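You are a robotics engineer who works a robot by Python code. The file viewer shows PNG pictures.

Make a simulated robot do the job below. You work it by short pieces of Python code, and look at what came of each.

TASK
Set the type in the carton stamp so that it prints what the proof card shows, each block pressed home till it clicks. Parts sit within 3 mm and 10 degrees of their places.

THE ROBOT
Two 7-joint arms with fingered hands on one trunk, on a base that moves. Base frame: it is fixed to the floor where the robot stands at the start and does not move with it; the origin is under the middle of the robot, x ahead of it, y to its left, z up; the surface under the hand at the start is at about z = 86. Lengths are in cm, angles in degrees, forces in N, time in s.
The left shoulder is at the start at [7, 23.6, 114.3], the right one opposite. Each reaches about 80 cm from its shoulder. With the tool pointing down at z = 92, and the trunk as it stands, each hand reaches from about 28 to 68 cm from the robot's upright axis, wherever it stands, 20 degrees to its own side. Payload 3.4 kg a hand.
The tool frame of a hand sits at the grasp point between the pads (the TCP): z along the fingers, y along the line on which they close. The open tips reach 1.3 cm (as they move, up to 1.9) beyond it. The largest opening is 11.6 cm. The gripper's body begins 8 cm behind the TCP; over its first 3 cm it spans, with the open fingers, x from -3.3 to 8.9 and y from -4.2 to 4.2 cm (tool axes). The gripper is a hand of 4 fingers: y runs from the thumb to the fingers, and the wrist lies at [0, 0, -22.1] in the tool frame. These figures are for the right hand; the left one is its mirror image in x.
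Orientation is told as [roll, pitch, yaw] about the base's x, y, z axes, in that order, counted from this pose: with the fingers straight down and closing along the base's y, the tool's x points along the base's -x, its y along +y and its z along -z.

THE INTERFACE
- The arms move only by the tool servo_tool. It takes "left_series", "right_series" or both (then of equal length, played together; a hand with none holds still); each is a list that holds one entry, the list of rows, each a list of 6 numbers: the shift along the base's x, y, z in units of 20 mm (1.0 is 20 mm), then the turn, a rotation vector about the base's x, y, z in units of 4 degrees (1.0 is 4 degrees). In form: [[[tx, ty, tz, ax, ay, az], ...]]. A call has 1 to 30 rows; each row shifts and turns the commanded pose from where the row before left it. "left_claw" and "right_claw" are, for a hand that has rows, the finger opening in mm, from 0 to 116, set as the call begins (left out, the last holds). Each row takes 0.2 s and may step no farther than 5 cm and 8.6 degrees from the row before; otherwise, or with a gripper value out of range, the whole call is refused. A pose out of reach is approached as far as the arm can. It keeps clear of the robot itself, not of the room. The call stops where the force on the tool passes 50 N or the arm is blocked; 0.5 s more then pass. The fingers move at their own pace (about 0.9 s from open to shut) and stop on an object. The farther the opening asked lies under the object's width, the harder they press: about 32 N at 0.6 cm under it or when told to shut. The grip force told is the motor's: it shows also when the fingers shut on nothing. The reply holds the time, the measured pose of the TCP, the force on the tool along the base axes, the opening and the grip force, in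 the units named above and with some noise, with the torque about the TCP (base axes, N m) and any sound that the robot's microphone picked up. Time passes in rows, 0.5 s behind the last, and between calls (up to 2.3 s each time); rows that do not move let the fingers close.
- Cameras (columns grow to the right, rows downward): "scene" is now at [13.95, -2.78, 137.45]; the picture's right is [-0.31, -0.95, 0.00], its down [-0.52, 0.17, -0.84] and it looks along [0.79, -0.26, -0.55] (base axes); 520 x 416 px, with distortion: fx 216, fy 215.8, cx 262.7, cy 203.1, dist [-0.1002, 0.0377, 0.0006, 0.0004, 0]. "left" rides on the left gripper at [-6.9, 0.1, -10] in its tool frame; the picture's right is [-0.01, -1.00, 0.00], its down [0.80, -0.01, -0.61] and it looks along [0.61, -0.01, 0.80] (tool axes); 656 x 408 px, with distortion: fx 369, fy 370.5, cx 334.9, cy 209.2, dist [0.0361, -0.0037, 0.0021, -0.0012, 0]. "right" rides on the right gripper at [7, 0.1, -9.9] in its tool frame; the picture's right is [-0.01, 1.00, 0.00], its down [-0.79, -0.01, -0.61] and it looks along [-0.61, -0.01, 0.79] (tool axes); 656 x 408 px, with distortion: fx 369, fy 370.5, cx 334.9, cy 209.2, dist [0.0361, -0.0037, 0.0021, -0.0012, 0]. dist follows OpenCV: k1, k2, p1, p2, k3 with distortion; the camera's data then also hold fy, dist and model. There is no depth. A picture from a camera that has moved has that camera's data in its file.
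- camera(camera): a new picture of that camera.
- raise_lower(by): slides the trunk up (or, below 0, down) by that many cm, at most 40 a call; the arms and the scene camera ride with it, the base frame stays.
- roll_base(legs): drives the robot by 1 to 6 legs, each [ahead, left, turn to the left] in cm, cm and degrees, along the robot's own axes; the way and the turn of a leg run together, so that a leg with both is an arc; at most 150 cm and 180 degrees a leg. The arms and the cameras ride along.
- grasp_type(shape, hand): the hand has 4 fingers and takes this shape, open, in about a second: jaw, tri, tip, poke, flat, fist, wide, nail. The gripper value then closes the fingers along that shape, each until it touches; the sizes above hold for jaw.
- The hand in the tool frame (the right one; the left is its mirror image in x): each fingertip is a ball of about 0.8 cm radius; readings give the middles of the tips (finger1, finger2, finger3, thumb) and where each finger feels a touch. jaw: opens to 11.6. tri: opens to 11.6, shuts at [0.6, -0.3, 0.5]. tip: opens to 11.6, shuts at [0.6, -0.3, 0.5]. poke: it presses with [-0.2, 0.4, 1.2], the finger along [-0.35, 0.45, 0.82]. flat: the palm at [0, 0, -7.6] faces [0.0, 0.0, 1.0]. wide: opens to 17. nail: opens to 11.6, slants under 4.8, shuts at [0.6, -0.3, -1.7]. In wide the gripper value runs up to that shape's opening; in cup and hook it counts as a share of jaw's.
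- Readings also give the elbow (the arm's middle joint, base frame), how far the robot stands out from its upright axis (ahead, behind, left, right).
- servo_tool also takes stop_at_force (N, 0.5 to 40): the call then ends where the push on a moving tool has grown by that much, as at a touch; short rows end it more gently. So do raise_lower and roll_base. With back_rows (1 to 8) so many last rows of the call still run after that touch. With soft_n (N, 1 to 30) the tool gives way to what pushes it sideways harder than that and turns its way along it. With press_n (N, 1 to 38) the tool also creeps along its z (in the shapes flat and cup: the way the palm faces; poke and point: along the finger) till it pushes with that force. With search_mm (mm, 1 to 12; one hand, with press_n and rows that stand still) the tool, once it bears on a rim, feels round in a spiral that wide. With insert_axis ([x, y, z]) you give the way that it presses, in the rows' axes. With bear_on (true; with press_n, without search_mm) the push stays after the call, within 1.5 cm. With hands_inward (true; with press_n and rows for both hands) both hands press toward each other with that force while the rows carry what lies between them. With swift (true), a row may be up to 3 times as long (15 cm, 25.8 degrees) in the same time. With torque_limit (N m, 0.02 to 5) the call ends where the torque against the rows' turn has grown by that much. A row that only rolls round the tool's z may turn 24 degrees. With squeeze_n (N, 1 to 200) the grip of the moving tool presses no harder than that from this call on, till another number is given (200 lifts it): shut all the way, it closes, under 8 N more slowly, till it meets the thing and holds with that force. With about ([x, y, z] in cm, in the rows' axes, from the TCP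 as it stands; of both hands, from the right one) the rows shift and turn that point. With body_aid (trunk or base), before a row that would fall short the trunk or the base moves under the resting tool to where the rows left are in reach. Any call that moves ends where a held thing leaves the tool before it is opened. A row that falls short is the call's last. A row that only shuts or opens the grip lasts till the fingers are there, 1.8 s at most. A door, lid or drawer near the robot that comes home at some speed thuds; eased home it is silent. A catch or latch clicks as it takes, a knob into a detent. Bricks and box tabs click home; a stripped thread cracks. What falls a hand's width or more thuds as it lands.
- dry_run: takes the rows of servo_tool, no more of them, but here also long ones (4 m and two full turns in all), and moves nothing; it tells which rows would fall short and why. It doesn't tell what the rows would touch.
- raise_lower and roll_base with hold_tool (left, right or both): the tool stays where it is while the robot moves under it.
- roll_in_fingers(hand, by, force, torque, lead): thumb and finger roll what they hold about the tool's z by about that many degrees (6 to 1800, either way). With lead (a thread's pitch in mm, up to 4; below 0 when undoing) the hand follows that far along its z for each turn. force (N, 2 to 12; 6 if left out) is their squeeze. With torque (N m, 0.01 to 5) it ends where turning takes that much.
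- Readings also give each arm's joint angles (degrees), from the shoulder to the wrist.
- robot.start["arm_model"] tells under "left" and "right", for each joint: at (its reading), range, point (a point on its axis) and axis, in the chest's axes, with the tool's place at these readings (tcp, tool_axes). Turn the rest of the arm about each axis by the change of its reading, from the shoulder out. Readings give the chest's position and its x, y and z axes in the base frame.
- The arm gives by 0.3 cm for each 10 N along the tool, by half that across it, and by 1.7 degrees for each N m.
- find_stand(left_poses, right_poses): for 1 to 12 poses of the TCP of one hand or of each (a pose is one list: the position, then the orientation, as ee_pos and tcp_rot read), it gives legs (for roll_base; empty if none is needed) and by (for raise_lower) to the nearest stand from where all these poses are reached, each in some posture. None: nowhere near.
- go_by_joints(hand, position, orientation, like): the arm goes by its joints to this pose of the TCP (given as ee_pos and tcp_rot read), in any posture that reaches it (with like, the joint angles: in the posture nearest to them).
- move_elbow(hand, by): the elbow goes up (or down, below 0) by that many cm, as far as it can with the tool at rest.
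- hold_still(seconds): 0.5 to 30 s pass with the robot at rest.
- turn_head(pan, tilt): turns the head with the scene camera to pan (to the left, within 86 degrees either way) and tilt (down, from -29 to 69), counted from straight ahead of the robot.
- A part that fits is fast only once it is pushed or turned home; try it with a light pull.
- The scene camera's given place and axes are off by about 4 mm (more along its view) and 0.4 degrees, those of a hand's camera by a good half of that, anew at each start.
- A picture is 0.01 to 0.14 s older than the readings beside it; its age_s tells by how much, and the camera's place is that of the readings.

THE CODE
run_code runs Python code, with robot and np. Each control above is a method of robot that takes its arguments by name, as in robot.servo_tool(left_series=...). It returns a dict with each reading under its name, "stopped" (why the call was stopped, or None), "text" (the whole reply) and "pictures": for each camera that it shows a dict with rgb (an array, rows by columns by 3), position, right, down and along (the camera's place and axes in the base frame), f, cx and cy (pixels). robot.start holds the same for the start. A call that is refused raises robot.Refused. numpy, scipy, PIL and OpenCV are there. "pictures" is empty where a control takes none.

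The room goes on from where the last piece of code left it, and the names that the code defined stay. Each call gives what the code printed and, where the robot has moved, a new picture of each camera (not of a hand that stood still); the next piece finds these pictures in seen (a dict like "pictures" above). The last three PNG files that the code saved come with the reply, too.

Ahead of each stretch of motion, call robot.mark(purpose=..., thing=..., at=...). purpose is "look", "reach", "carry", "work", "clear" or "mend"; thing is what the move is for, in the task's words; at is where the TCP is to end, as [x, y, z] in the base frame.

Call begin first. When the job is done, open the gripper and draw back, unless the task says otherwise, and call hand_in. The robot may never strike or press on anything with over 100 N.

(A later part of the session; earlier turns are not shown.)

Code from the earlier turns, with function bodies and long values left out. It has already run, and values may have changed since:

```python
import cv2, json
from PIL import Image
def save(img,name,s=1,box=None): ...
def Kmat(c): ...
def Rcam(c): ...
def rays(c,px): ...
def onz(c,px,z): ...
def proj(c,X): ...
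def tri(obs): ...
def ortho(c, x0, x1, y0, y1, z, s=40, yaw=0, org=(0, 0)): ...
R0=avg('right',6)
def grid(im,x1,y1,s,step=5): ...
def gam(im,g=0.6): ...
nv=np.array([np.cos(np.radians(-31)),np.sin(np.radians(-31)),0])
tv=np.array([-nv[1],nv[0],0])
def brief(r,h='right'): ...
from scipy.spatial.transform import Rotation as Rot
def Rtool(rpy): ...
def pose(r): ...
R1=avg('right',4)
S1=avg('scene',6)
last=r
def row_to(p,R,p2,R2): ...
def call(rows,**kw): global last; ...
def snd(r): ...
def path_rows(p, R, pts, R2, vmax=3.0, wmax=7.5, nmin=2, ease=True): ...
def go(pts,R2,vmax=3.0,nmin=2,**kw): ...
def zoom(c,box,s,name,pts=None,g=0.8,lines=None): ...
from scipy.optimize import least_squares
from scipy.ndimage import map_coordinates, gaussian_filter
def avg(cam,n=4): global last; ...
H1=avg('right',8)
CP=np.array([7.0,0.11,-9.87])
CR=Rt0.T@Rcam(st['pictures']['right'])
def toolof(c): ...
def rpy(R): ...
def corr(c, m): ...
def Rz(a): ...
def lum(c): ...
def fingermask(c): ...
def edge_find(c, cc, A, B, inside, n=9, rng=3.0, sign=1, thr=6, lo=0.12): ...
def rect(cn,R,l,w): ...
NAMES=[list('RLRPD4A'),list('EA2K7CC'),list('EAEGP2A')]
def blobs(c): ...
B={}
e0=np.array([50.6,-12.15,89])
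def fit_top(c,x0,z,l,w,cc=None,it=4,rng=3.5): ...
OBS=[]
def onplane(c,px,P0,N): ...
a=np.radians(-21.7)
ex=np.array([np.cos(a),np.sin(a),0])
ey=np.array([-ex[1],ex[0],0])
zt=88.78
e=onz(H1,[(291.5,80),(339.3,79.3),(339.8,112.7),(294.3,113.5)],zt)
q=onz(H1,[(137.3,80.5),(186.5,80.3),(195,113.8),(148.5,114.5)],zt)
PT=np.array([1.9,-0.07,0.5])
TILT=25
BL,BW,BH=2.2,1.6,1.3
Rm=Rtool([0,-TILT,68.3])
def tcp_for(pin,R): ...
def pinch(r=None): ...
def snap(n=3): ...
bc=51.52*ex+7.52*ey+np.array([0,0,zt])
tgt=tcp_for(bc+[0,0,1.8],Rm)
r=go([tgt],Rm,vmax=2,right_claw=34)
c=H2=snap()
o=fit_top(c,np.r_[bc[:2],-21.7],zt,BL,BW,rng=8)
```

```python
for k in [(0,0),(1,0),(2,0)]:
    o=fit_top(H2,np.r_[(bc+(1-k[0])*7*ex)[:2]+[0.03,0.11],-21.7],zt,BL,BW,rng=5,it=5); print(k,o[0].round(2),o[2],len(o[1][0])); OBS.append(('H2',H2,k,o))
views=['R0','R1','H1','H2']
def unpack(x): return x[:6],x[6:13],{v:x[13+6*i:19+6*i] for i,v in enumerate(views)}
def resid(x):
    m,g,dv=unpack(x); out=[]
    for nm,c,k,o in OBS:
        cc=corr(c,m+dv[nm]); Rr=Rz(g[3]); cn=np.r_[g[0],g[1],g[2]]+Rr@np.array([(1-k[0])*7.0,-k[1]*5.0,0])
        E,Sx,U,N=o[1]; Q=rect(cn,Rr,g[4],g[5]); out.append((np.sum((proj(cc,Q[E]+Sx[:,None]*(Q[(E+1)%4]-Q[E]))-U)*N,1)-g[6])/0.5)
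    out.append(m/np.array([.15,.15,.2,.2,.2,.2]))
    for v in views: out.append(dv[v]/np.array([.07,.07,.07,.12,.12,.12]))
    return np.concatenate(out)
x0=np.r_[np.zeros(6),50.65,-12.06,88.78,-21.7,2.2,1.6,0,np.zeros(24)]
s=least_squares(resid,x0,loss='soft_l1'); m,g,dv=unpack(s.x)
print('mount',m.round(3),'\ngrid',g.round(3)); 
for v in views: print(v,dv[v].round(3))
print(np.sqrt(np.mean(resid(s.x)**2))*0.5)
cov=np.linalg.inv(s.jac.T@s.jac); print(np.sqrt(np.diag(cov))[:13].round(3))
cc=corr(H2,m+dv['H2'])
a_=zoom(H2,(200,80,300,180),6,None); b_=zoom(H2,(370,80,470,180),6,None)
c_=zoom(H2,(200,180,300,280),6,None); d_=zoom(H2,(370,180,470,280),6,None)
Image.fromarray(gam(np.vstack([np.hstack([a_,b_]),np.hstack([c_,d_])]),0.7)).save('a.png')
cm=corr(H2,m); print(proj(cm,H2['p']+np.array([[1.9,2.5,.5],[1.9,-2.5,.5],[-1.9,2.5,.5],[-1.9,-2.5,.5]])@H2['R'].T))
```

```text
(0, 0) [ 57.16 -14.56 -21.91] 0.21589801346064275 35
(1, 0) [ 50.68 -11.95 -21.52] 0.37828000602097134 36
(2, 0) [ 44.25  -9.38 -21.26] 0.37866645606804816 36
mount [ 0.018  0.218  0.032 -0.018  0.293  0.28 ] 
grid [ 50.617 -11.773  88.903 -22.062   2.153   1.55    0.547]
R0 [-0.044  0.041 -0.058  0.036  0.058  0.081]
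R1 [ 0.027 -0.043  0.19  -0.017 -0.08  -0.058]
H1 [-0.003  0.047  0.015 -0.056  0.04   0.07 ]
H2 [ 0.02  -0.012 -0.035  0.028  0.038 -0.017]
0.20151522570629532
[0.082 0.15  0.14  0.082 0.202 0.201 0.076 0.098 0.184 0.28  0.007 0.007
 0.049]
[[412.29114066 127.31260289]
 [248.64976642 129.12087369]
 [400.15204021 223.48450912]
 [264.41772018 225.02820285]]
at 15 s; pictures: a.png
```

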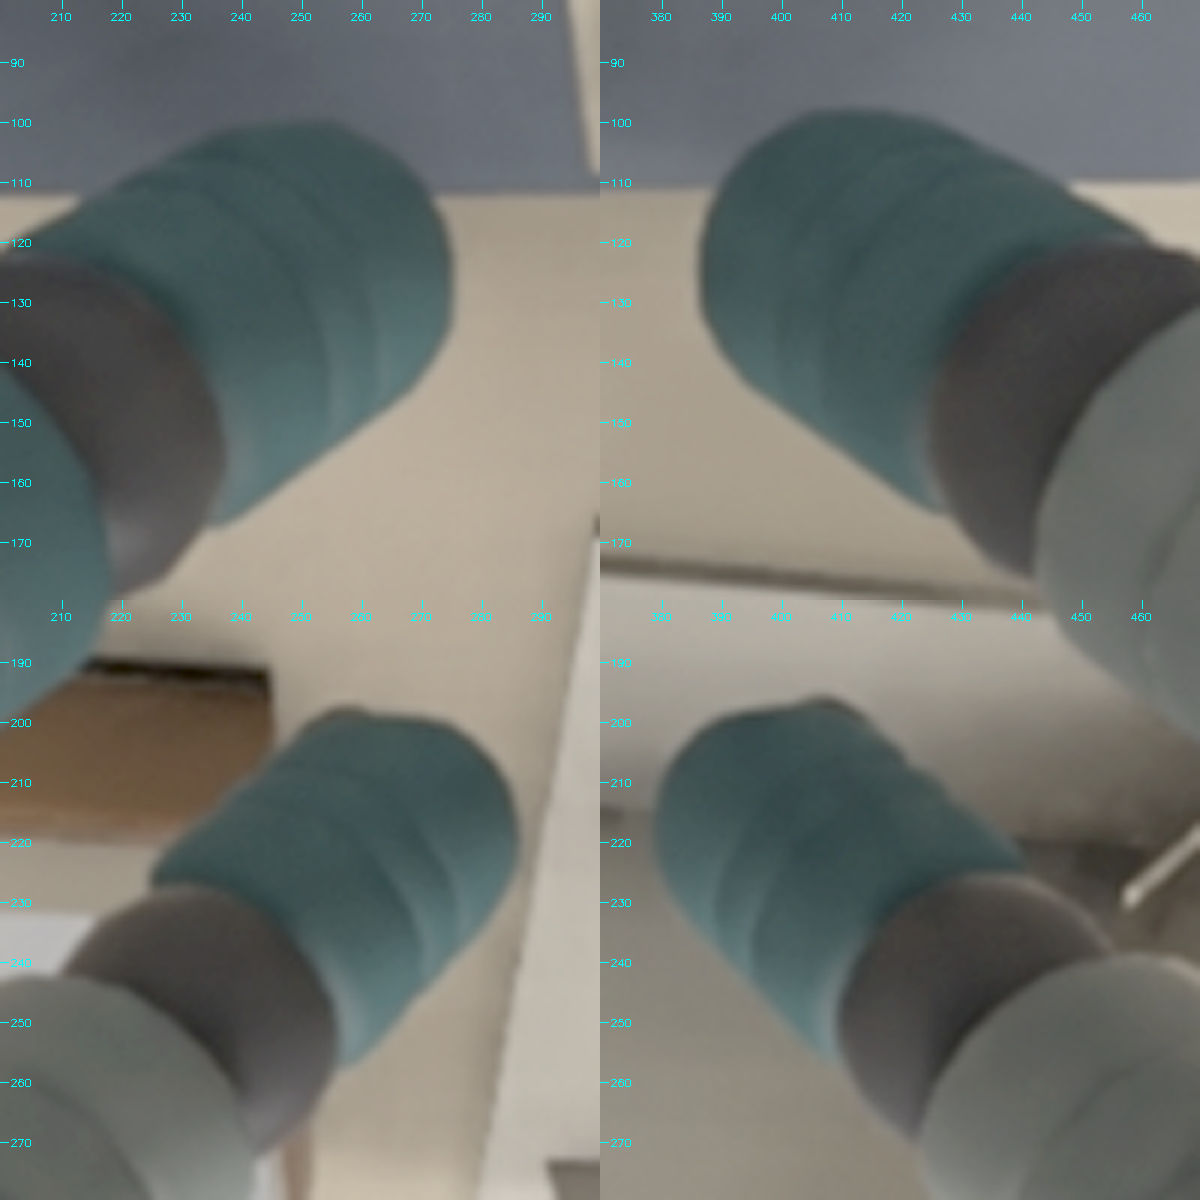

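```python
TIPS=np.array([[1.9,2.5,.5],[1.9,-2.5,.5],[-1.9,2.5,.5],[-1.9,-2.5,.5]]); TU=np.array([[412.5,124],[249,126],[400.5,219],[264.5,220.5]])
def resid2(x):
    return np.r_[resid(x),((proj(corr(H2,x[:6]),H2['p']+TIPS@H2['R'].T)-TU)/0.8).ravel()]
s=least_squares(resid2,s.x,loss='soft_l1'); m,g,dv=unpack(s.x)
print('mount',m.round(3),'\ngrid',g.round(3)); 
for v in views: print(v,dv[v].round(3))
print(resid2(s.x)[-8:].round(2))
M=m.copy(); PT=np.array([1.9,0,0.5]); BL,BW=2.16,1.56; zt=g[2]; GY=g[3]; G0=g[:3].copy()
def matpos(k): return G0+Rz(GY)@np.array([(1-k[0])*7.0,-k[1]*5.0,0])
cm=corr(H2,M)
o=fit_top(H2,np.r_[G0[:2],GY],zt,BL,BW,cc=cm); print(o[0])
Q=rect(np.r_[o[0][:2],zt],Rz(o[0][2]),BL,BW); ey=Rz(GY)[:,1]; ex=Rz(GY)[:,0]
for h in (1.2,1.3,1.4): print(h,proj(cm,Q[[1,2]]-[0,0,h]).round(1))
zoom(H2,(280,25,380,120),10,'a.png',pts=np.vstack([proj(cm,Q),proj(cm,Q-[0,0,1.3])]))
print('pinch now',(H2['p']+H2['R']@PT).round(2),pinch().round(2))
```

```text
mount [ 0.003  0.344 -0.031 -0.03   0.323  0.248] 
grid [ 50.649 -11.759  89.036 -22.011   2.153   1.55    0.546]
R0 [-0.031  0.027 -0.078  0.05   0.059  0.073]
R1 [ 0.041 -0.057  0.17  -0.004 -0.079 -0.065]
H1 [-0.016  0.026 -0.012 -0.032  0.033  0.06 ]
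H2 [ 0.006 -0.01  -0.014  0.027  0.045 -0.011]
[-0.42 -0.48  0.5  -0.87 -0.61  1.2   0.51  1.15]
[ 50.67349287 -11.73483663 -21.70051838]
1.2 [[295.3  45.9]
 [361.4  45.2]]
1.3 [[295.4  43.8]
 [361.2  43.1]]
1.4 [[295.5  41.7]
 [361.1  41. ]]
pinch now [ 50.57 -11.89  90.61] [ 50.44 -11.85  90.65]
at 15 s; pictures: a.png
```

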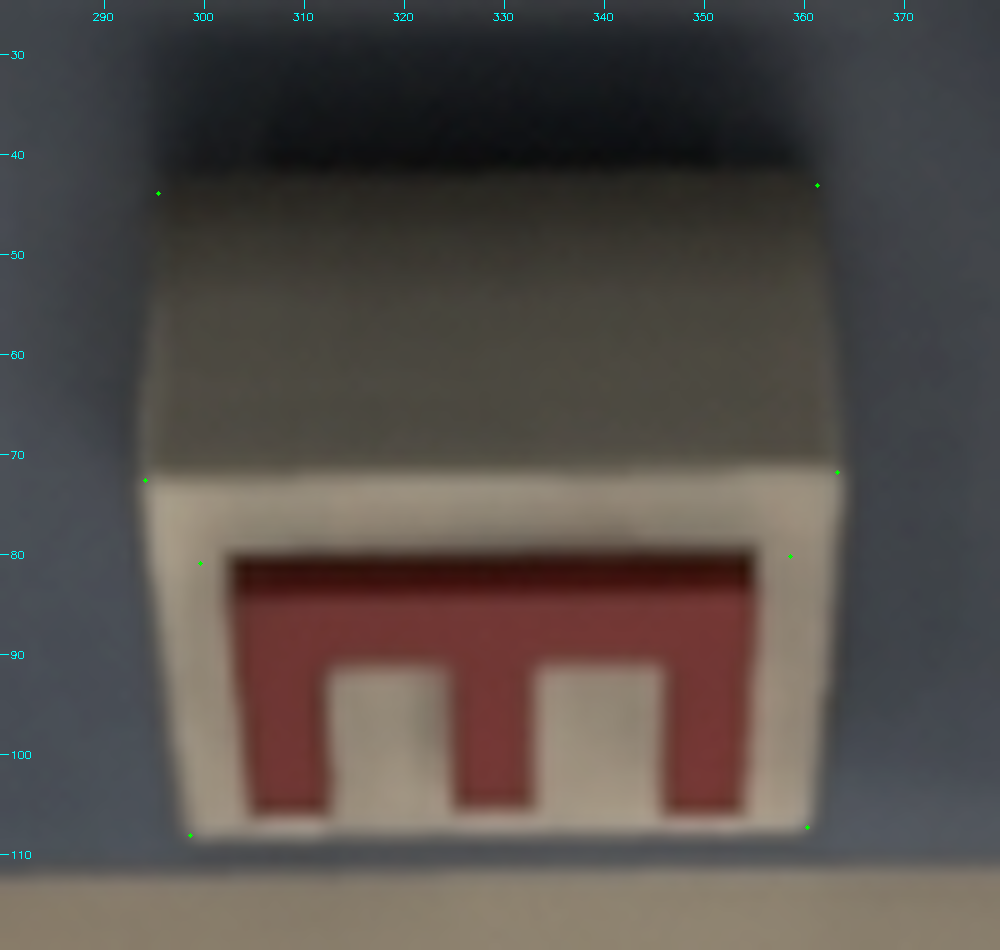

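```python
def snap(n=3):
    global cur
    L=[robot.camera(camera='right')['pictures']['right'] for i in range(n)]
    c=dict(L[-1]); c['img']=np.mean([l['rgb'].astype(float) for l in L],0); c['rgb']=np.clip(c['img']+.5,0,255).astype(np.uint8)
    c['rp'],c['rR']=pose(last); c['p'],c['R']=toolof(c); c['t']=last['time']
    d=corr(c,M); cur=(last['time'],c['p'],c['R']); return d
cur=(last['time'],H2['p'],H2['R'])
def now():
    return (cur[1],cur[2]) if cur[0]==last['time'] else pose(last)
def go(pins,R2,vmax=3.0,nmin=2,pre=0,post=0,quiet=False,**kw):
    p,R=now()
    rows=path_rows(p,R,[tcp_for(q,R2) for q in pins],R2,vmax=vmax,nmin=nmin)
    rows=np.vstack([np.zeros((pre,6)),rows,np.zeros((post,6))])
    r=call(rows,**kw); show(r); return r
def show(r):
    print('t %.1f pin %s rot %s F %s T %s w %.2f g %.1f'%(r['time'],pinch(r).round(2),r['right_tcp_rot'],r['right_ft_force'],r['right_torque'],r['right_width'],r['right_finger_force']),r['stopped'] or '',[x for x in snd(r) if not x.startswith('right joints allow')] or '')
Rm=Rtool([0,-TILT,90+GY+0.15])
gp=np.r_[o[0][:2],zt-0.45]
robot.mark(purpose='reach',thing='type block E',at=list(tcp_for(gp,Rm)))
r=go([gp],Rm,vmax=1.0,stop_at_force=4)
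c=H3=snap(); print(gp,(c['p']+c['R']@PT).round(2))
o3=fit_top(c,o[0],zt,BL,BW,rng=6); print(o3[0],o3[2])
if not r['stopped']:
    r=call([[0]*6],right_claw=15); show(r); print(r['right_fingertips']); print([l for l in r['text'].split('\n') if 'touch' in l])
    H4=snap()
    Image.fromarray(np.vstack([zoom(H3,(200,40,460,260),3,None),zoom(H4,(200,40,460,260),3,None)])).save('a.png')
```

```text
t 15.8 pin [ 50.63 -11.78  88.68] rot [-0.2, -25.0, 68.1] F [0.5, -0.5, 2.4] T [0.0, 0.07, -0.02] w 3.41 g 0.1  
[ 50.67349287 -11.73483663  88.58619089] [ 50.65 -11.74  88.74]
[ 50.6464518  -11.71288513 -21.28053174] 0.4517335633099501
t 16.9 pin [ 50.56 -11.64  88.7 ] rot [-0.1, -25.0, 68.1] F [-0.8, 0.4, 1.8] T [-0.01, 0.03, -0.02] w 1.79 g 12.6  
[[1.92, 1.59, 0.38], [-1.93, 0.53, 0.07], [-1.88, -0.56, -0.02], [1.92, -1.41, 0.33]]
['right_touch: [[1.96, 1.37, 0.47], -, -, [1.91, -0.98, 0.26]]']
at 17 s; pictures: scene, right, a.png
```

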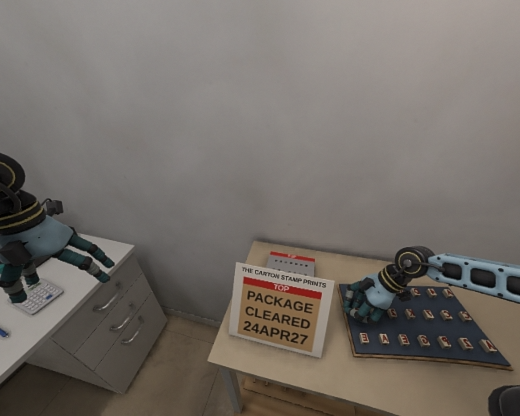

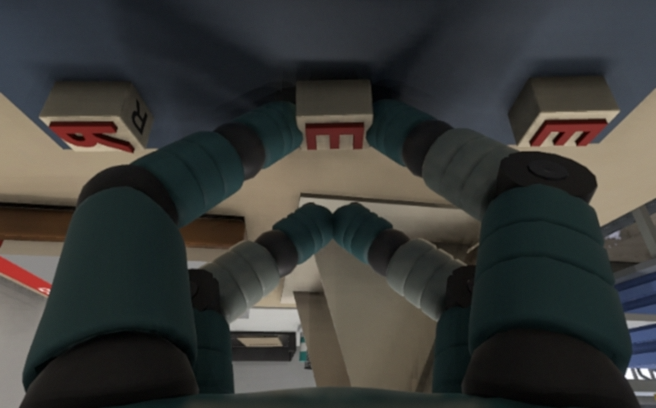

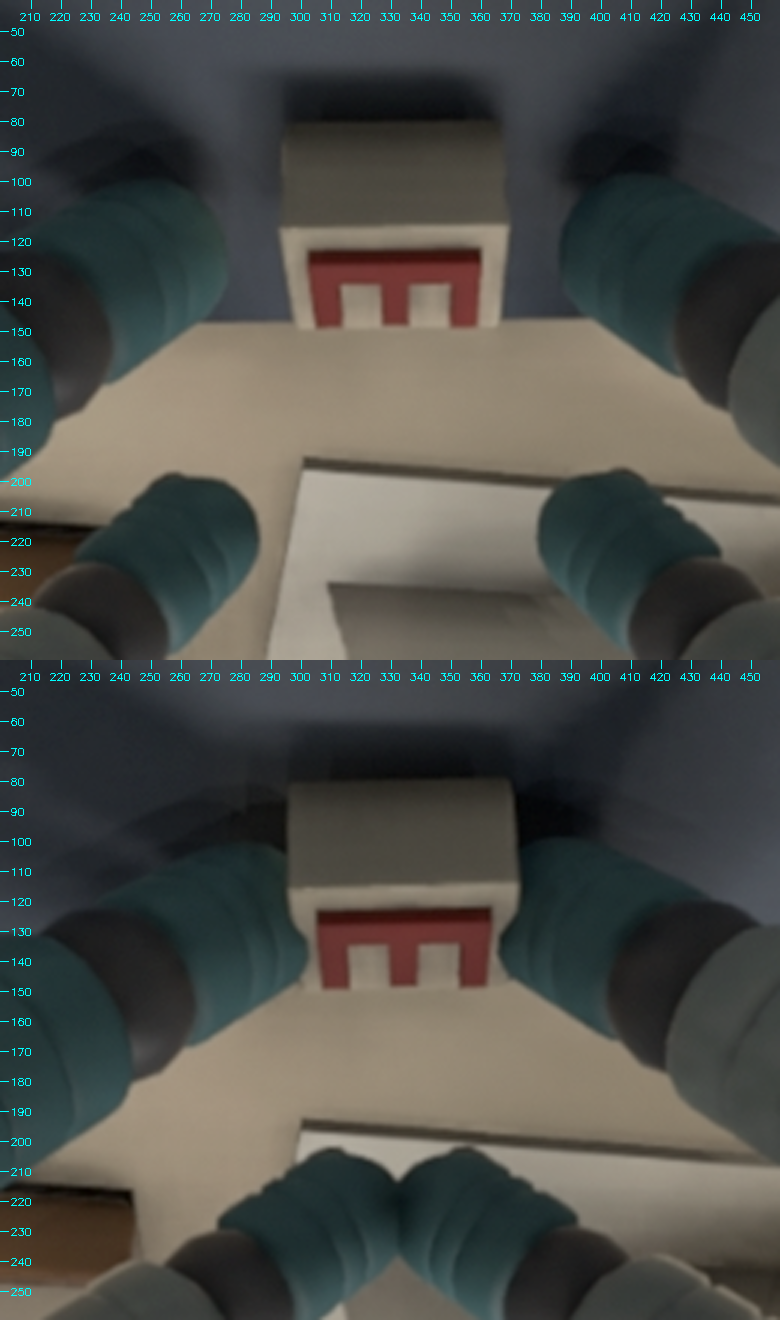

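```python
robot.mark(purpose='carry',thing='type block E',at=[74.5,2.5,93])
p0_=pinch()
r=go([p0_+[0,0,3.2]],Rm,vmax=1.2); print(r['right_fingertips'],[l for l in r['text'].split('\n') if 'touch' in l])
H5=snap(); zoom(H5,(230,0,430,200),5,'a.png')
```

```text
t 18.4 pin [ 50.46 -11.67  91.64] rot [-0.2, -25.0, 68.2] F [-0.5, 0.3, 0.6] T [0.0, 0.01, -0.01] w 1.59 g 4.4  
[[1.95, 1.8, 0.52], [-1.88, 0.78, 0.23], [-1.91, -0.89, 0.25], [1.87, -1.64, 0.42]] ['right_touch: [[1.92, 1.23, 0.51], -, -, [1.85, -0.95, 0.45]]']
at 18 s; pictures: scene, right, a.png
```

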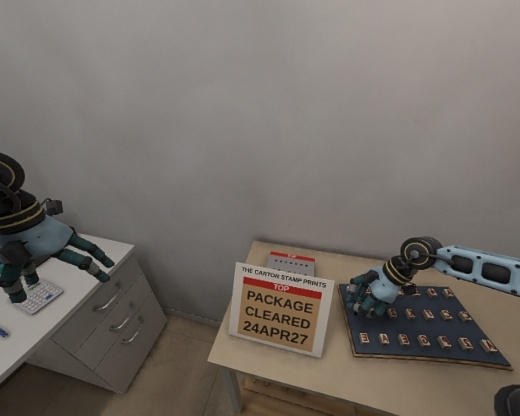

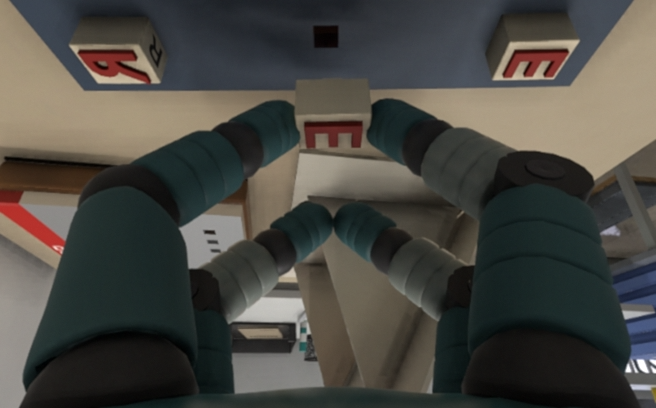

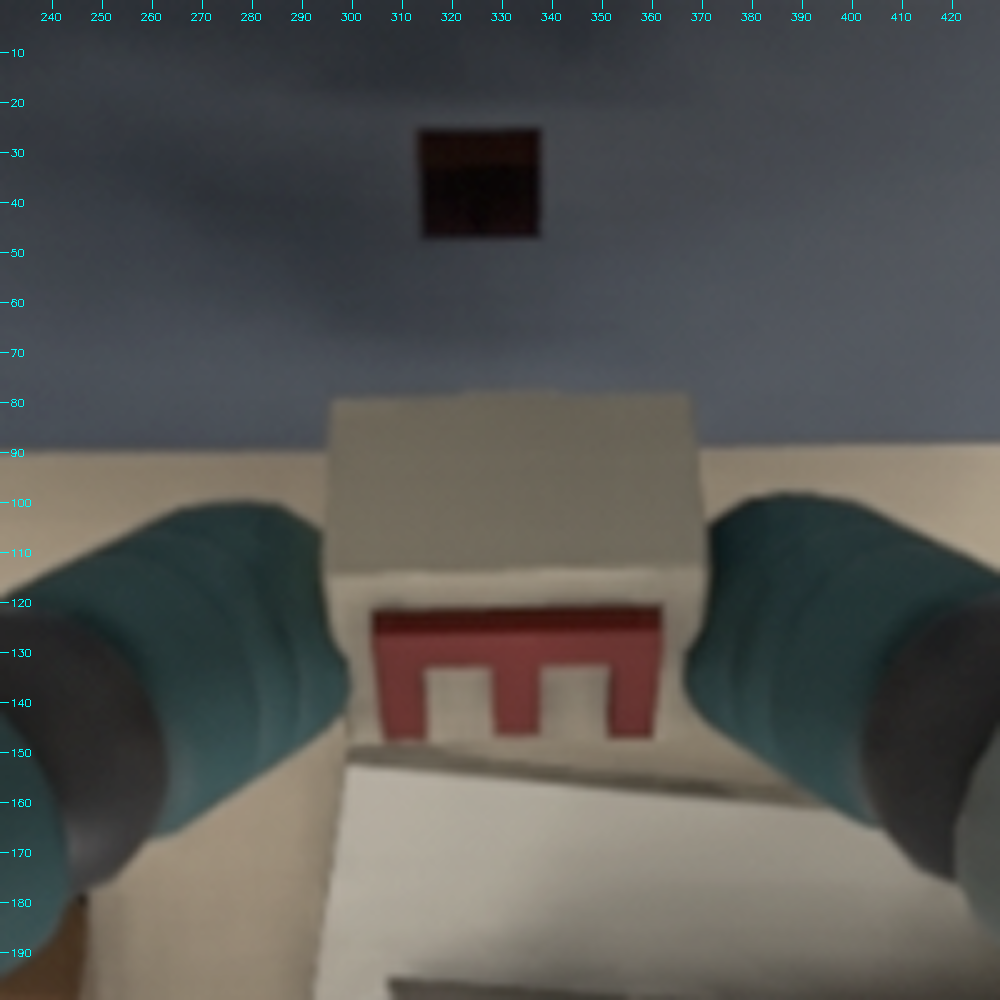

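```python
def darkc(c,u,r=5):
    L=lum(c); u=np.array(u,float)
    for it in range(3):
        x0,y0=int(round(u[0])),int(round(u[1])); rx,ry=(r,r) if np.isscalar(r) else r
        W=L[y0-ry:y0+ry+1,x0-rx:x0+rx+1]; bg=np.percentile(W,80); w=np.clip(bg*0.9-W,0,None); w=np.minimum(w,w.max()*0.6)
        Y,X=np.mgrid[y0-ry:y0+ry+1,x0-rx:x0+rx+1]; u=np.array([(w*X).sum(),(w*Y).sum()])/w.sum()
    return u
# holes: (row from TOP, column from left 0..6)
cR0=corr(R0,M+dv['R0']); cR1=corr(R1,M+dv['R1']); cH1=corr(H1,M+dv['H1'])
HO=[(cR1,(0,6),(454,327)),(cR1,(0,5),(465,331.5)),(cR1,(0,4),(476,336)),(cR1,(1,6),(477.5,308.5)),
    (cR0,(0,6),(450,326)),(cR0,(0,5),(461,330.5)),(cR0,(0,4),(472,335)),(cR0,(1,6),(473.5,307.5)),
    (cH1,(2,3),(209.7,335)),(cH1,(2,2),(210.5,347.5)),(cH1,(2,1),(211,359.5)),
    (H5,(2,6),(210,232)),(H5,(2,5),(213,242)),(H5,(2,4),(215,252))]
HO=[(c,k,darkc(c,u,(6,3))) for c,k,u in HO]
def hole(k,s): return s[:3]+Rz(s[3])@np.array([(1-k[0])*s[5],(3-k[1])*s[4],0])
f=lambda s:np.concatenate([proj(c,hole(k,s))[0]-u for c,k,u in HO])
q=least_squares(f,[69,0,88.6,-31,1.7,3.8]); SG=q.x; print(SG.round(3)); print(f(SG).round(1).reshape(-1,2).T)
zoom(H5,(180,200,270,290),10,'a.png',pts=np.vstack([proj(H5,hole((2,j),SG)) for j in range(7)]))
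zoom(S1,(255,240,330,285),14,'c.png',pts=np.vstack([proj(S1,hole((i,j),SG)) for j in range(7) for i in range(3)]))
print(hole((0,0),SG))
```

```text
[ 69.503   0.428  88.911 -32.134   1.733   3.763]
[[-0.  -0.  -0.1 -0.1  0.  -0.  -0.1  0.  -1.5 -1.6  2.8  0.7  0.6 -1. ]
 [-0.2 -0.1  0.1  0.2 -0.2 -0.1  0.   0.1  0.3  0.1 -0.1  0.1  0.2 -0.5]]
[75.45459658  2.82942613 88.91059437]
at 18 s; pictures: a.png, c.png
```

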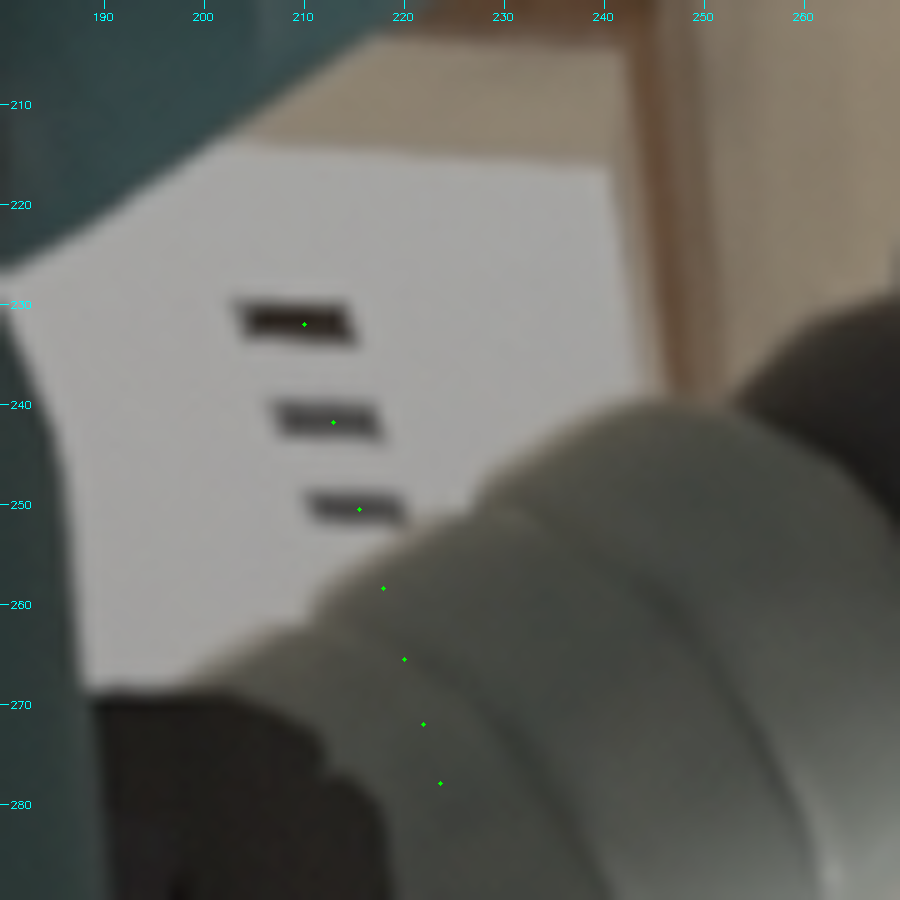

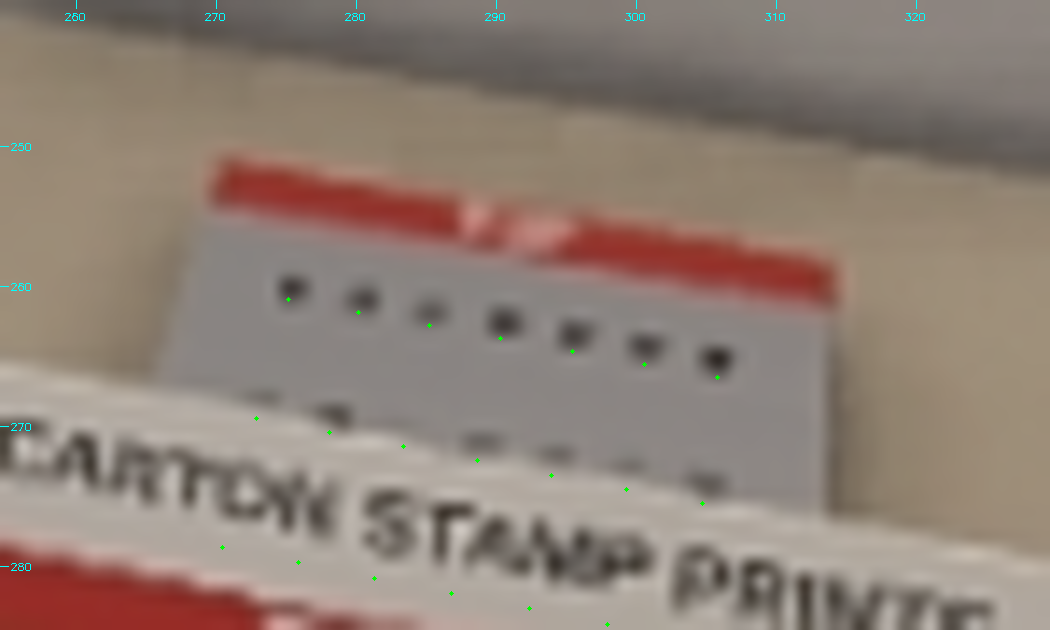

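```python
BH=1.4
def lin(c):
    if 'lin' not in c: c['lin']=gaussian_filter((c['img']/255.)**2.2,(0.5,0.5,0))
    return c['lin']
def edge_col(c,A,B,n=11,rng=3.0,lo=0.1,hi=0.9,thr=4.0,skip=None):
    # colour edge near the 3D segment AB: found in the gamma picture, placed at the half level in linear light
    s=np.linspace(lo,hi,n); u=proj(c,A+np.outer(s,B-A)); e=proj(c,[A,B]); t=e[1]-e[0]; t/=np.linalg.norm(t); nn=np.array([-t[1],t[0]])
    ds=np.arange(-rng-3,rng+3.01,0.1); Li=lin(c); out=[]
    for si,ui in zip(s,u):
        if skip and skip[0]<si<skip[1]: continue
        if not(6<ui[0]<649 and 6<ui[1]<401): continue
        pr=np.array([np.mean([map_coordinates(Li[...,ch],[(ui[1]+ds*nn[1]+k*t[1]),(ui[0]+ds*nn[0]+k*t[0])],order=1) for k in (-1.5,-.5,.5,1.5)],0) for ch in range(3)]).T
        pg=255*pr**(1/2.2); g=np.linalg.norm(gaussian_filter(np.gradient(pg,ds,axis=0),(4,0),mode='nearest'),axis=1)
        j=30+np.argmax(g[30:-30])
        if j<=30 or j>=len(ds)-31 or g[j]<thr: continue
        a=pr[j-25:j-17].mean(0); b=pr[j+18:j+26].mean(0); d=b-a; y=(pr[j-20:j+21]-a)@d/(d@d)
        off=ds[j+20]+0.05-np.clip(y,-0.1,1.1).sum()*0.1
        if abs(off-ds[j])>1.5: continue
        out.append((si,ui+off*nn,nn))
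    return out
def corners(cn,R):
    T=rect(cn,R,BL,BW); return np.vstack([T,T-R[:,2]*BH])
# corners: 0 far-left,1 far-right,2 near-right,3 near-left (top); 4..7 below.  camera sees the right side face (1,2,6,5)
EDG={'st':(1,2,.1,.9,13,None),'sb':(5,6,.06,.94,15,(.3,.7)),'sl':(1,5,.15,.9,8,None),'sr':(2,6,.15,.9,8,None),'tf':(0,3,.1,.9,11,None),'tl':(0,1,.1,.9,7,None),'tr':(3,2,.1,.9,7,None)}
def fit_box(c,cn0,R0_,sig,use=('st','sb','sl','sr','tf'),rngs=(5,3,2,2),dbg=None):
    x=np.zeros(6); sig=np.array(sig,float)
    mk=lambda y:(cn0+R0_@y[:3],R0_@Rot.from_rotvec(np.radians(y[3:])).as_matrix())
    for rng in rngs:
        Q=corners(*mk(x)); ob=[]
        for nm in use:
            i,j,lo,hi,n,sk=EDG[nm]; ob+=[(i,j,s,u,nn,nm) for s,u,nn in edge_col(c,Q[i],Q[j],n,rng,lo,hi,skip=sk)]
        I,J,S_,U,N=[np.array([o[k] for o in ob]) for k in range(5)]
        def f(y):
            Q=corners(*mk(y)); return np.sum((proj(c,Q[I]+S_[:,None]*(Q[J]-Q[I]))-U)*N,1)
        x=least_squares(lambda y:np.r_[(lambda e:np.sign(e)*np.sqrt(np.log1p(e**2)))(f(y)/0.5) if rng<3 else (lambda e:np.sign(e)*np.sqrt(2*(np.sqrt(1+e**2)-1)))(f(y)/0.5),y/sig],x+1e-6).x
    e=f(x); info={nm:(int(sum(o[5]==nm for o in ob)),round(float(np.median([v for v,o in zip(e,ob) if o[5]==nm] or [0])),2)) for nm in use}
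    cn,R=mk(x)
    if dbg is not None:
        Q=proj(c,corners(cn,R)); dbg.append((U,[(Q[EDG[k][0]],Q[EDG[k][1]]) for k in EDG]))
    return cn,R,x,info
def intool(c,cn,R): return c['R'].T@(cn-c['p']),c['R'].T@R
def fromtool(c,b): return c['p']+c['R']@b[0],c['R']@b[1]
ims=[]
for nm,c in (('H2',H2),('H3',H3),('H4',H4)):
    if nm=='H2':
        c=corr(H2,M)
    d=[]; cn,R,x,info=fit_box(c,np.r_[o3[0][:2],zt],Rz(GY),[.3,.3,.3,3,3,3],use=('st','sb','sl','sr','tf')+(('tl','tr') if nm!='H4' else ()),dbg=d)
    print(nm,cn.round(3),x.round(2),info,intool(c,cn,R)[0].round(3))
    ims.append(zoom(c,(280,60-(35 if nm=='H2' else 0),385,165-(35 if nm=='H2' else 0)),5,None,pts=d[0][0]))
b4=intool(H4,cn,R); d=[]
cn,R,x,info=fit_box(H5,*fromtool(H5,b4),[.3,.3,.3,3,3,3],dbg=d); print('H5',x.round(2),info,intool(H5,cn,R)[0].round(3)); held=intool(H5,cn,R)
ims.append(zoom(H5,(280,60,385,165),5,None,pts=d[0][0]))
Image.fromarray(np.vstack([np.hstack(ims[:2]),np.hstack(ims[2:])])).save('a.png')
```

```text
H2 [ 50.656 -11.779  89.097] [ 0.03 -0.06  0.06  1.15 -0.1   0.29] {'st': (13, 0.03), 'sb': (8, -0.3), 'sl': (6, 0.75), 'sr': (7, -0.63), 'tf': (10, 0.37), 'tl': (7, 0.11), 'tr': (7, -0.04)} [ 2.418 -0.052  1.924]
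H3 [ 50.643 -11.719  89.061] [-0.   -0.01  0.02  1.23  0.13  0.63] {'st': (13, 0.0), 'sb': (8, -0.34), 'sl': (6, 0.81), 'sr': (7, -0.3), 'tf': (11, 0.29), 'tl': (7, 0.26), 'tr': (7, -0.12)} [1.748 0.017 0.218]
H4 [ 50.585 -11.733  89.185] [-0.05 -0.04  0.15  1.84 -0.32  0.84] {'st': (13, 0.02), 'sb': (8, -0.37), 'sl': (8, 0.83), 'sr': (8, -0.27), 'tf': (10, 0.85)} [1.808 0.109 0.084]
H5 [ 0.04 -0.09  0.05  0.88 -0.35 -0.62] {'st': (13, -0.01), 'sb': (8, 0.07), 'sl': (6, -0.04), 'sr': (6, 0.12), 'tf': (4, -0.71)} [ 1.87   0.068 -0.002]
at 18 s; pictures: a.png
```

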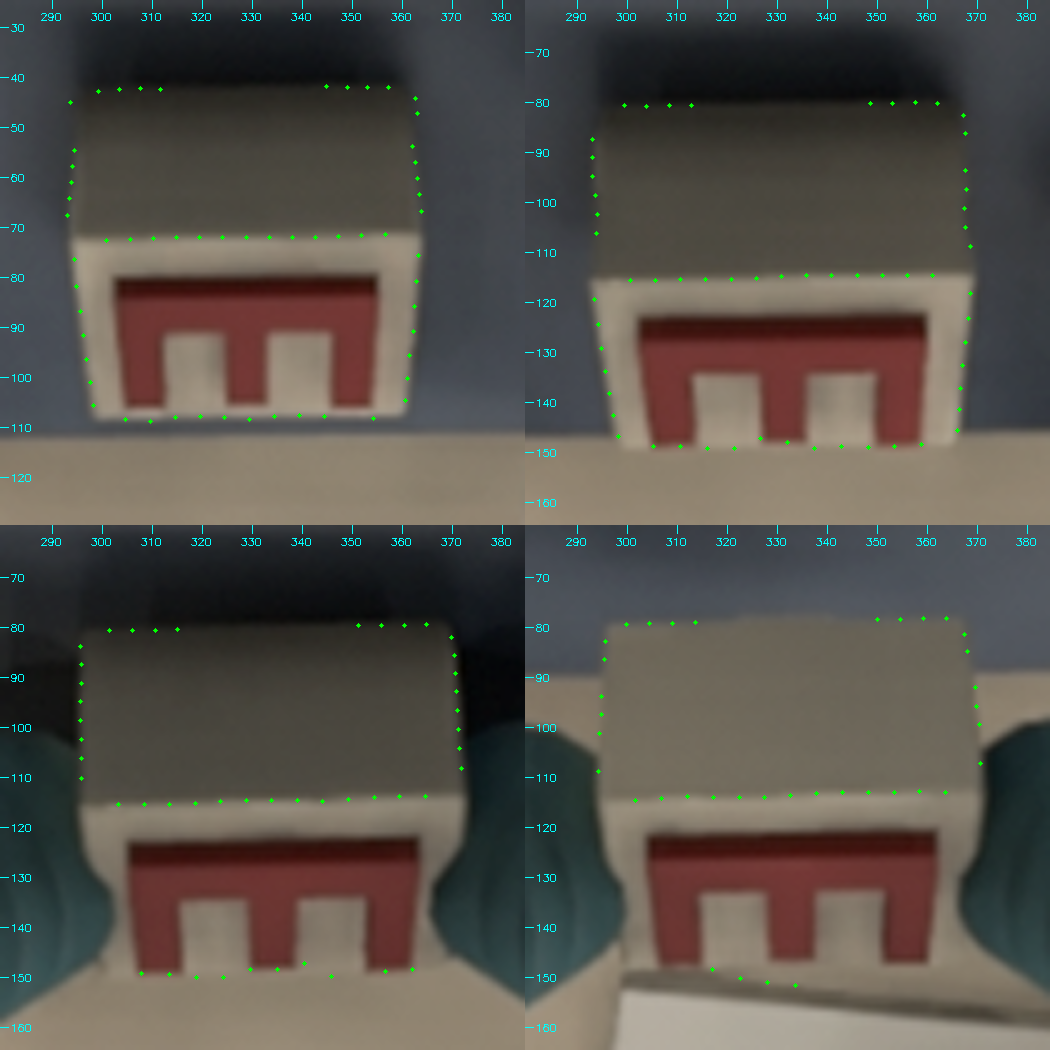

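```python
def raw(c):  # undo mount correction
    d=dict(c); Rc=c['R']@CR; d['position']=c['p']+c['R']@CP; d['right'],d['down'],d['along']=Rc.T; return d
for c in (R0,R1,H1):
    c['p'],c['R']=toolof(c)
    if 'img' not in c: c['img']=c['rgb'].astype(float)
V={'R0':R0,'R1':R1,'H1':H1,'H2':H2,'H3':raw(H3),'H5':raw(H5)}
OB2=[]
for nm,c in V.items():
    cm=corr(c,M+dv.get(nm,0*M))
    ks=[k for n_,_,k,_ in OBS if n_==nm] or ([(0,0),(1,0),(2,0)] if nm=='H3' else [(0,0),(2,0)])
    for k in ks:
        use=('st','tf','tl','tr')+(('sb',) if nm[0]=='H' else ())
        if nm in('H3','H5','H2'): use=tuple(u for u in use if u!='tf' or nm=='H2')
        if nm=='H3' and k!=(1,0): use=('st','sb','tl' if k==(0,0) else 'tr')
        cn,R,x,info=fit_box(cm,matpos(k),Rz(GY),[.2,.2,.02,.1,.1,2],use=use,rngs=(3,2) if nm[0]=='R' else (5,3,2))
        Q=corners(cn,R)
        for e in use:
            i,j,lo,hi,n,sk=EDG[e]
            for s_,u,nn in edge_col(cm,Q[i],Q[j],n,1.5,lo,hi): OB2.append((nm,k,i,j,s_,u,nn))
print(len(OB2))
UC=np.array([[.5,.5,0],[.5,-.5,0],[-.5,-.5,0],[-.5,.5,0],[.5,.5,-1],[.5,-.5,-1],[-.5,-.5,-1],[-.5,.5,-1]])
DV={nm:[np.array([o[q] for o in OB2 if o[0]==nm]) for q in range(1,7)] for nm in V}
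def res3(x):
    m=x[:6]; g=x[6:13]; out=[m/np.array([.15,.15,.2,.2,.2,.2])]
    for n,(nm,c) in enumerate(V.items()):
        d=x[13+6*n:19+6*n]; K,I,J,S_,U,N=DV[nm]
        X=(np.c_[(1-K[:,0])*7.,-K[:,1]*5.,0*S_]+(UC[I]+S_[:,None]*(UC[J]-UC[I]))*g[4:7])@Rz(g[3]).T+g[:3]
        out+= [np.sum((proj(corr(c,m+d),X)-U)*N,1)/0.6,d/np.array([.07,.07,.07,.12,.12,.12])]
    out.append(((proj(corr(H2,m),H2['p']+TIPS@H2['R'].T)-TU)/0.8).ravel())
    return np.concatenate(out)
s3=least_squares(res3,np.r_[M,G0,GY,2.2,1.6,1.4,np.zeros(36)],loss='soft_l1')
print(s3.x[:6].round(3),s3.x[6:13].round(3)); print(s3.x[13:].reshape(-1,6).round(2)); print(np.median(abs(res3(s3.x)))*0.6)
```

```text
1657
[ 0.008  0.325 -0.062 -0.141  0.316  0.216] [ 50.669 -11.737  89.065 -22.019   2.204   1.604   1.335]
[[-0.01  0.05 -0.07  0.11  0.06  0.08]
 [ 0.07 -0.03  0.18  0.06 -0.08 -0.05]
 [-0.02  0.07 -0.01  0.03  0.04  0.04]
 [-0.   -0.   -0.   -0.07  0.01  0.04]
 [-0.03  0.01 -0.01  0.02 -0.04  0.04]
 [ 0.08 -0.17 -0.05 -0.57  0.15 -0.16]]
0.18157074296896294
at 18 s; pictures: none, as the robot has not moved
```

```python
M=s3.x[:6].copy(); G0=s3.x[6:9].copy(); GY=s3.x[9]; zt=G0[2]; BL,BW,BH=2.2,1.6,1.38
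H3=corr(raw(H3),M); H4=corr(raw(H4),M); H5=corr(raw(H5),M)
for nm,c in (('H3',H3),('H4',H4)):
    cn,R,x,info=fit_box(c,G0,Rz(GY),[.3,.3,.3,3,3,3],use=('st','sb','sl','sr','tf')); print(nm,cn.round(3),x.round(2),info,intool(c,cn,R)[0].round(3))
b4=intool(H4,cn,R)
cn,R,x,info=fit_box(H5,*fromtool(H5,b4),[.2,.2,.2,2,2,2],use=('st','sb','sl','sr')); print('H5',x.round(2),info,intool(H5,cn,R)[0].round(3)); held=intool(H5,cn,R)
sn=Rz(SG[3])[:,0]; stv=Rz(SG[3])[:,1]
Rs=Rtool([0,-TILT,90+SG[3]])
hov=hole((0,0),SG)+[0,0,3.6]
via=58.5*nv+21*tv+[0,0,94]
robot.mark(purpose='carry',thing='type block E',at=list(tcp_for(hole((0,0),SG)+[0,0,1.1],Rs)))
r=go([via,hov-stv*3+[0,0,1.0],hov],Rs,vmax=3.5); print(r['right_joint angles'],r['right_elbow'],r['chest position'],r['right_fingertips'])
H6=snap(); save(gam(H6['rgb'],0.8),'a.png',2)
```

```text
H3 [ 50.686 -11.632  88.976] [-0.02  0.1  -0.09  0.52 -1.11 -0.69] {'st': (13, -0.03), 'sb': (8, 0.01), 'sl': (6, 0.2), 'sr': (6, -0.09), 'tf': (10, 0.06)} [1.696 0.011 0.336]
H4 [ 50.623 -11.647  89.101] [-0.08  0.07  0.04  0.97 -1.07  0.01] {'st': (13, 0.03), 'sb': (8, -0.15), 'sl': (8, 0.29), 'sr': (8, -0.27), 'tf': (10, 0.56)} [1.758 0.105 0.2  ]
H5 [ 0.04 -0.   -0.04 -0.11  0.27  0.07] {'st': (13, -0.01), 'sb': (8, 0.02), 'sl': (6, 0.07), 'sr': (6, 0.01)} [1.779 0.069 0.238]
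t 21.7 pin [75.51  3.25 92.39] rot [-0.4, -24.9, 57.9] F [-0.4, 0.2, -0.1] T [0.01, 0.02, 0.0] w 1.53 g 2.1  
[73.0, 44.2, -78.5, 73.4, -88.6, 64.3, 57.0] [42.86, -15.31, 116.75] [15.49, 25.38, 122.4] [[1.95, 1.8, 0.52], [-1.97, 1.05, 0.27], [-1.95, -1.02, 0.32], [1.84, -1.61, 0.5]]
at 22 s; pictures: scene, right, a.png
```

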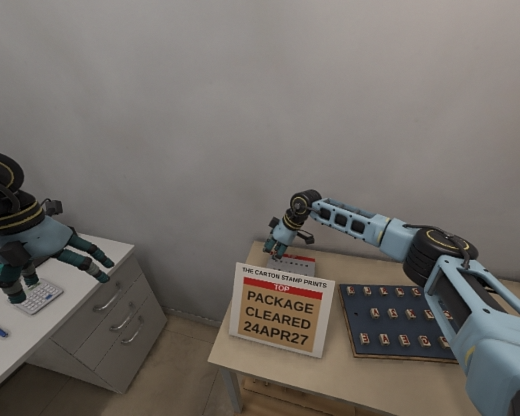

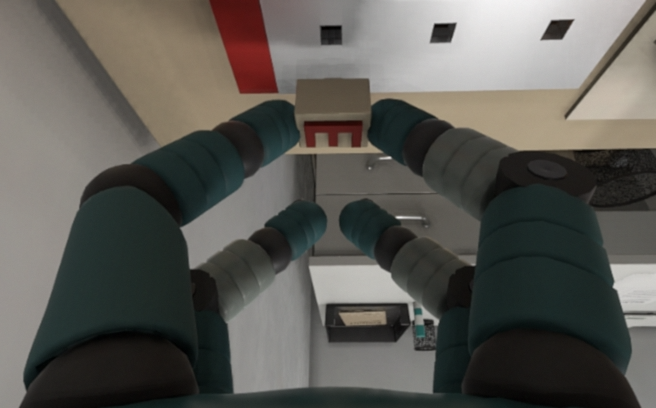

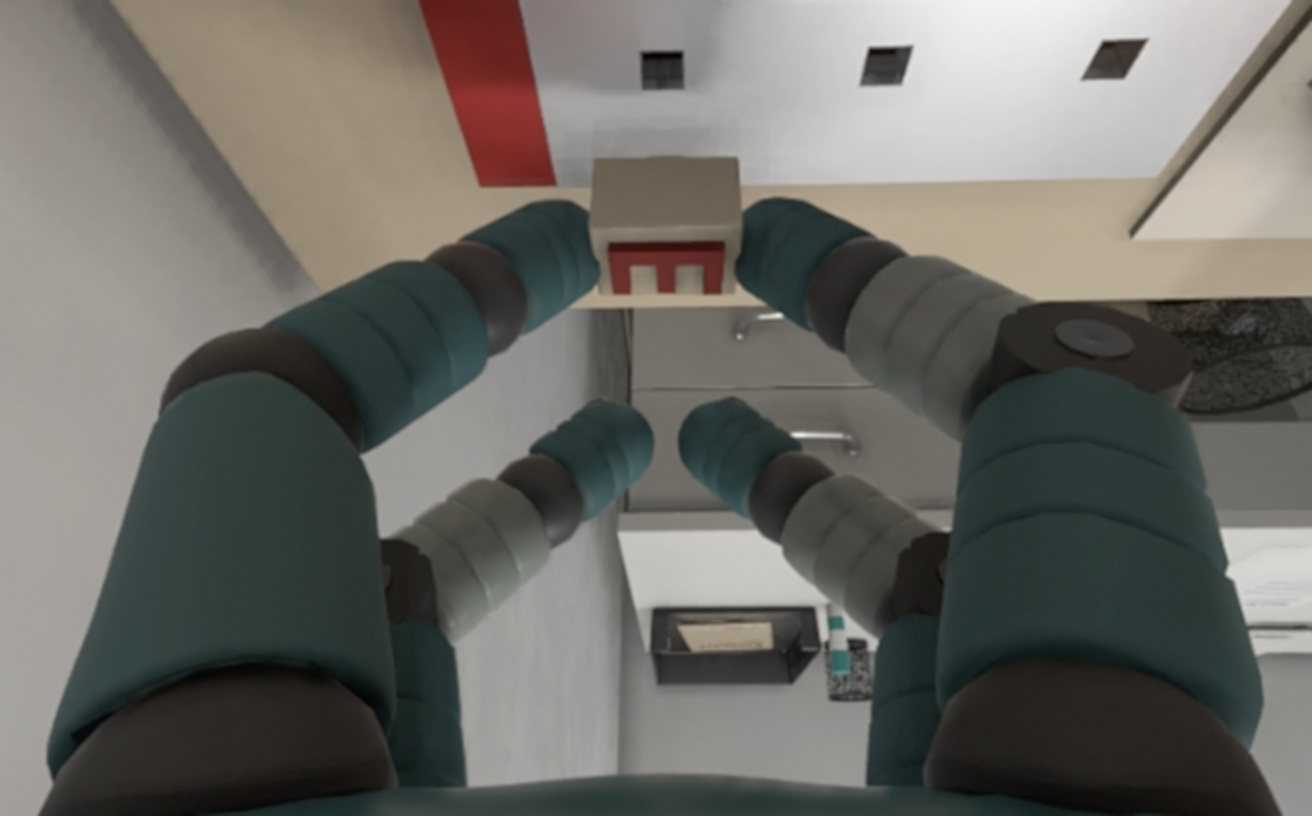

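```python
HS=0.72
def hole_obs(c,s,ks,rng=3,hs=None):
    ob=[]; hs=hs or HS; fm=fingermask(c)
    for k in ks:
        Q=rect(hole(k,s),Rz(s[3]),hs,hs); u=proj(c,Q)
        if u[:,0].min()<8 or u[:,0].max()>647 or u[:,1].min()<7 or u[:,1].max()>400: continue
        if fm[u[:,1].astype(int),u[:,0].astype(int)].any(): continue
        for e in range(4):
            ob+=[(k,e,s_,uu,nn) for s_,uu,nn in edge_col(c,Q[e],Q[(e+1)%4],5,rng,.2,.8,thr=10)]
    return [np.array([o[q] for o in ob]) for q in range(5)]
def hole_res(c,s,ob,hs=None):
    K,E,S_,U,N=ob; hs=hs or HS
    X=(np.c_[(1-K[:,0])*s[5],(3-K[:,1])*s[4],0*S_]+(UC[E]+S_[:,None]*(UC[(E+1)%4]-UC[E]))*hs)@Rz(s[3]).T+s[:3]
    return np.sum((proj(c,X)-U)*N,1)
c=H6; print((c['p']+c['R']@PT).round(2),rpy(c['R']).round(2))
X=onz(c,[darkc(c,u,14) for u in [(331,35),(443,32),(557,29)]],SG[2]); print(X,[hole((i,0),SG).round(2) for i in range(3)])
s=SG.copy(); s[:2]+=(X.mean(0)-hole((1,0),SG))[:2]
for rng in (5,2,2):
    ob=hole_obs(c,s,[(i,0) for i in range(3)],rng)
    q=least_squares(lambda y:hole_res(c,np.r_[y[:2],s[2],y[2],s[4],y[3]],ob,y[4]),[s[0],s[1],s[3],s[5],HS],loss='soft_l1',f_scale=.3)
    s=np.r_[q.x[:2],s[2],q.x[2],s[4],q.x[3]]; HS=q.x[4]
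print(s.round(3),HS,len(ob[0]),np.std(q.fun),hole((0,0),s).round(3)); s6=s
d=[];cn,R,x,info=fit_box(c,*fromtool(c,held),[.1,.1,.1,2,2,2],use=('st','sb','sl','sr'),dbg=d); print(x.round(2),info,intool(c,cn,R)[0].round(3),cn.round(2),Rot.from_matrix(Rz(s[3]).T@R).as_rotvec(degrees=True).round(2))
zoom(c,(270,10,400,160),7,'a.png',pts=np.vstack([ob[3],d[0][0]]),g=0.7)
```

```text
[75.51  3.12 92.56] [ -0.27 -24.86  58.07]
[[75.32237516  2.8258308  88.91059437]
 [72.06248732  4.83412133 88.91059437]
 [68.7926626   6.8292902  88.91059437]] [array([75.45,  2.83, 88.91]), array([72.27,  4.83, 88.91]), array([69.08,  6.83, 88.91])]
[ 69.358   0.409  88.911 -31.424   1.733   3.825] 0.7585116895012858 60 0.11388237268434638 [75.333  2.852 88.911]
[-0.01 -0.02 -0.02  0.61  0.54  0.33] {'st': (13, -0.09), 'sb': (8, -0.02), 'sl': (8, -0.0), 'sr': (8, 0.02)} [1.801 0.078 0.244] [75.43  3.15 92.84] [ 1.31 -0.57 -0.21]
at 22 s; pictures: a.png
```

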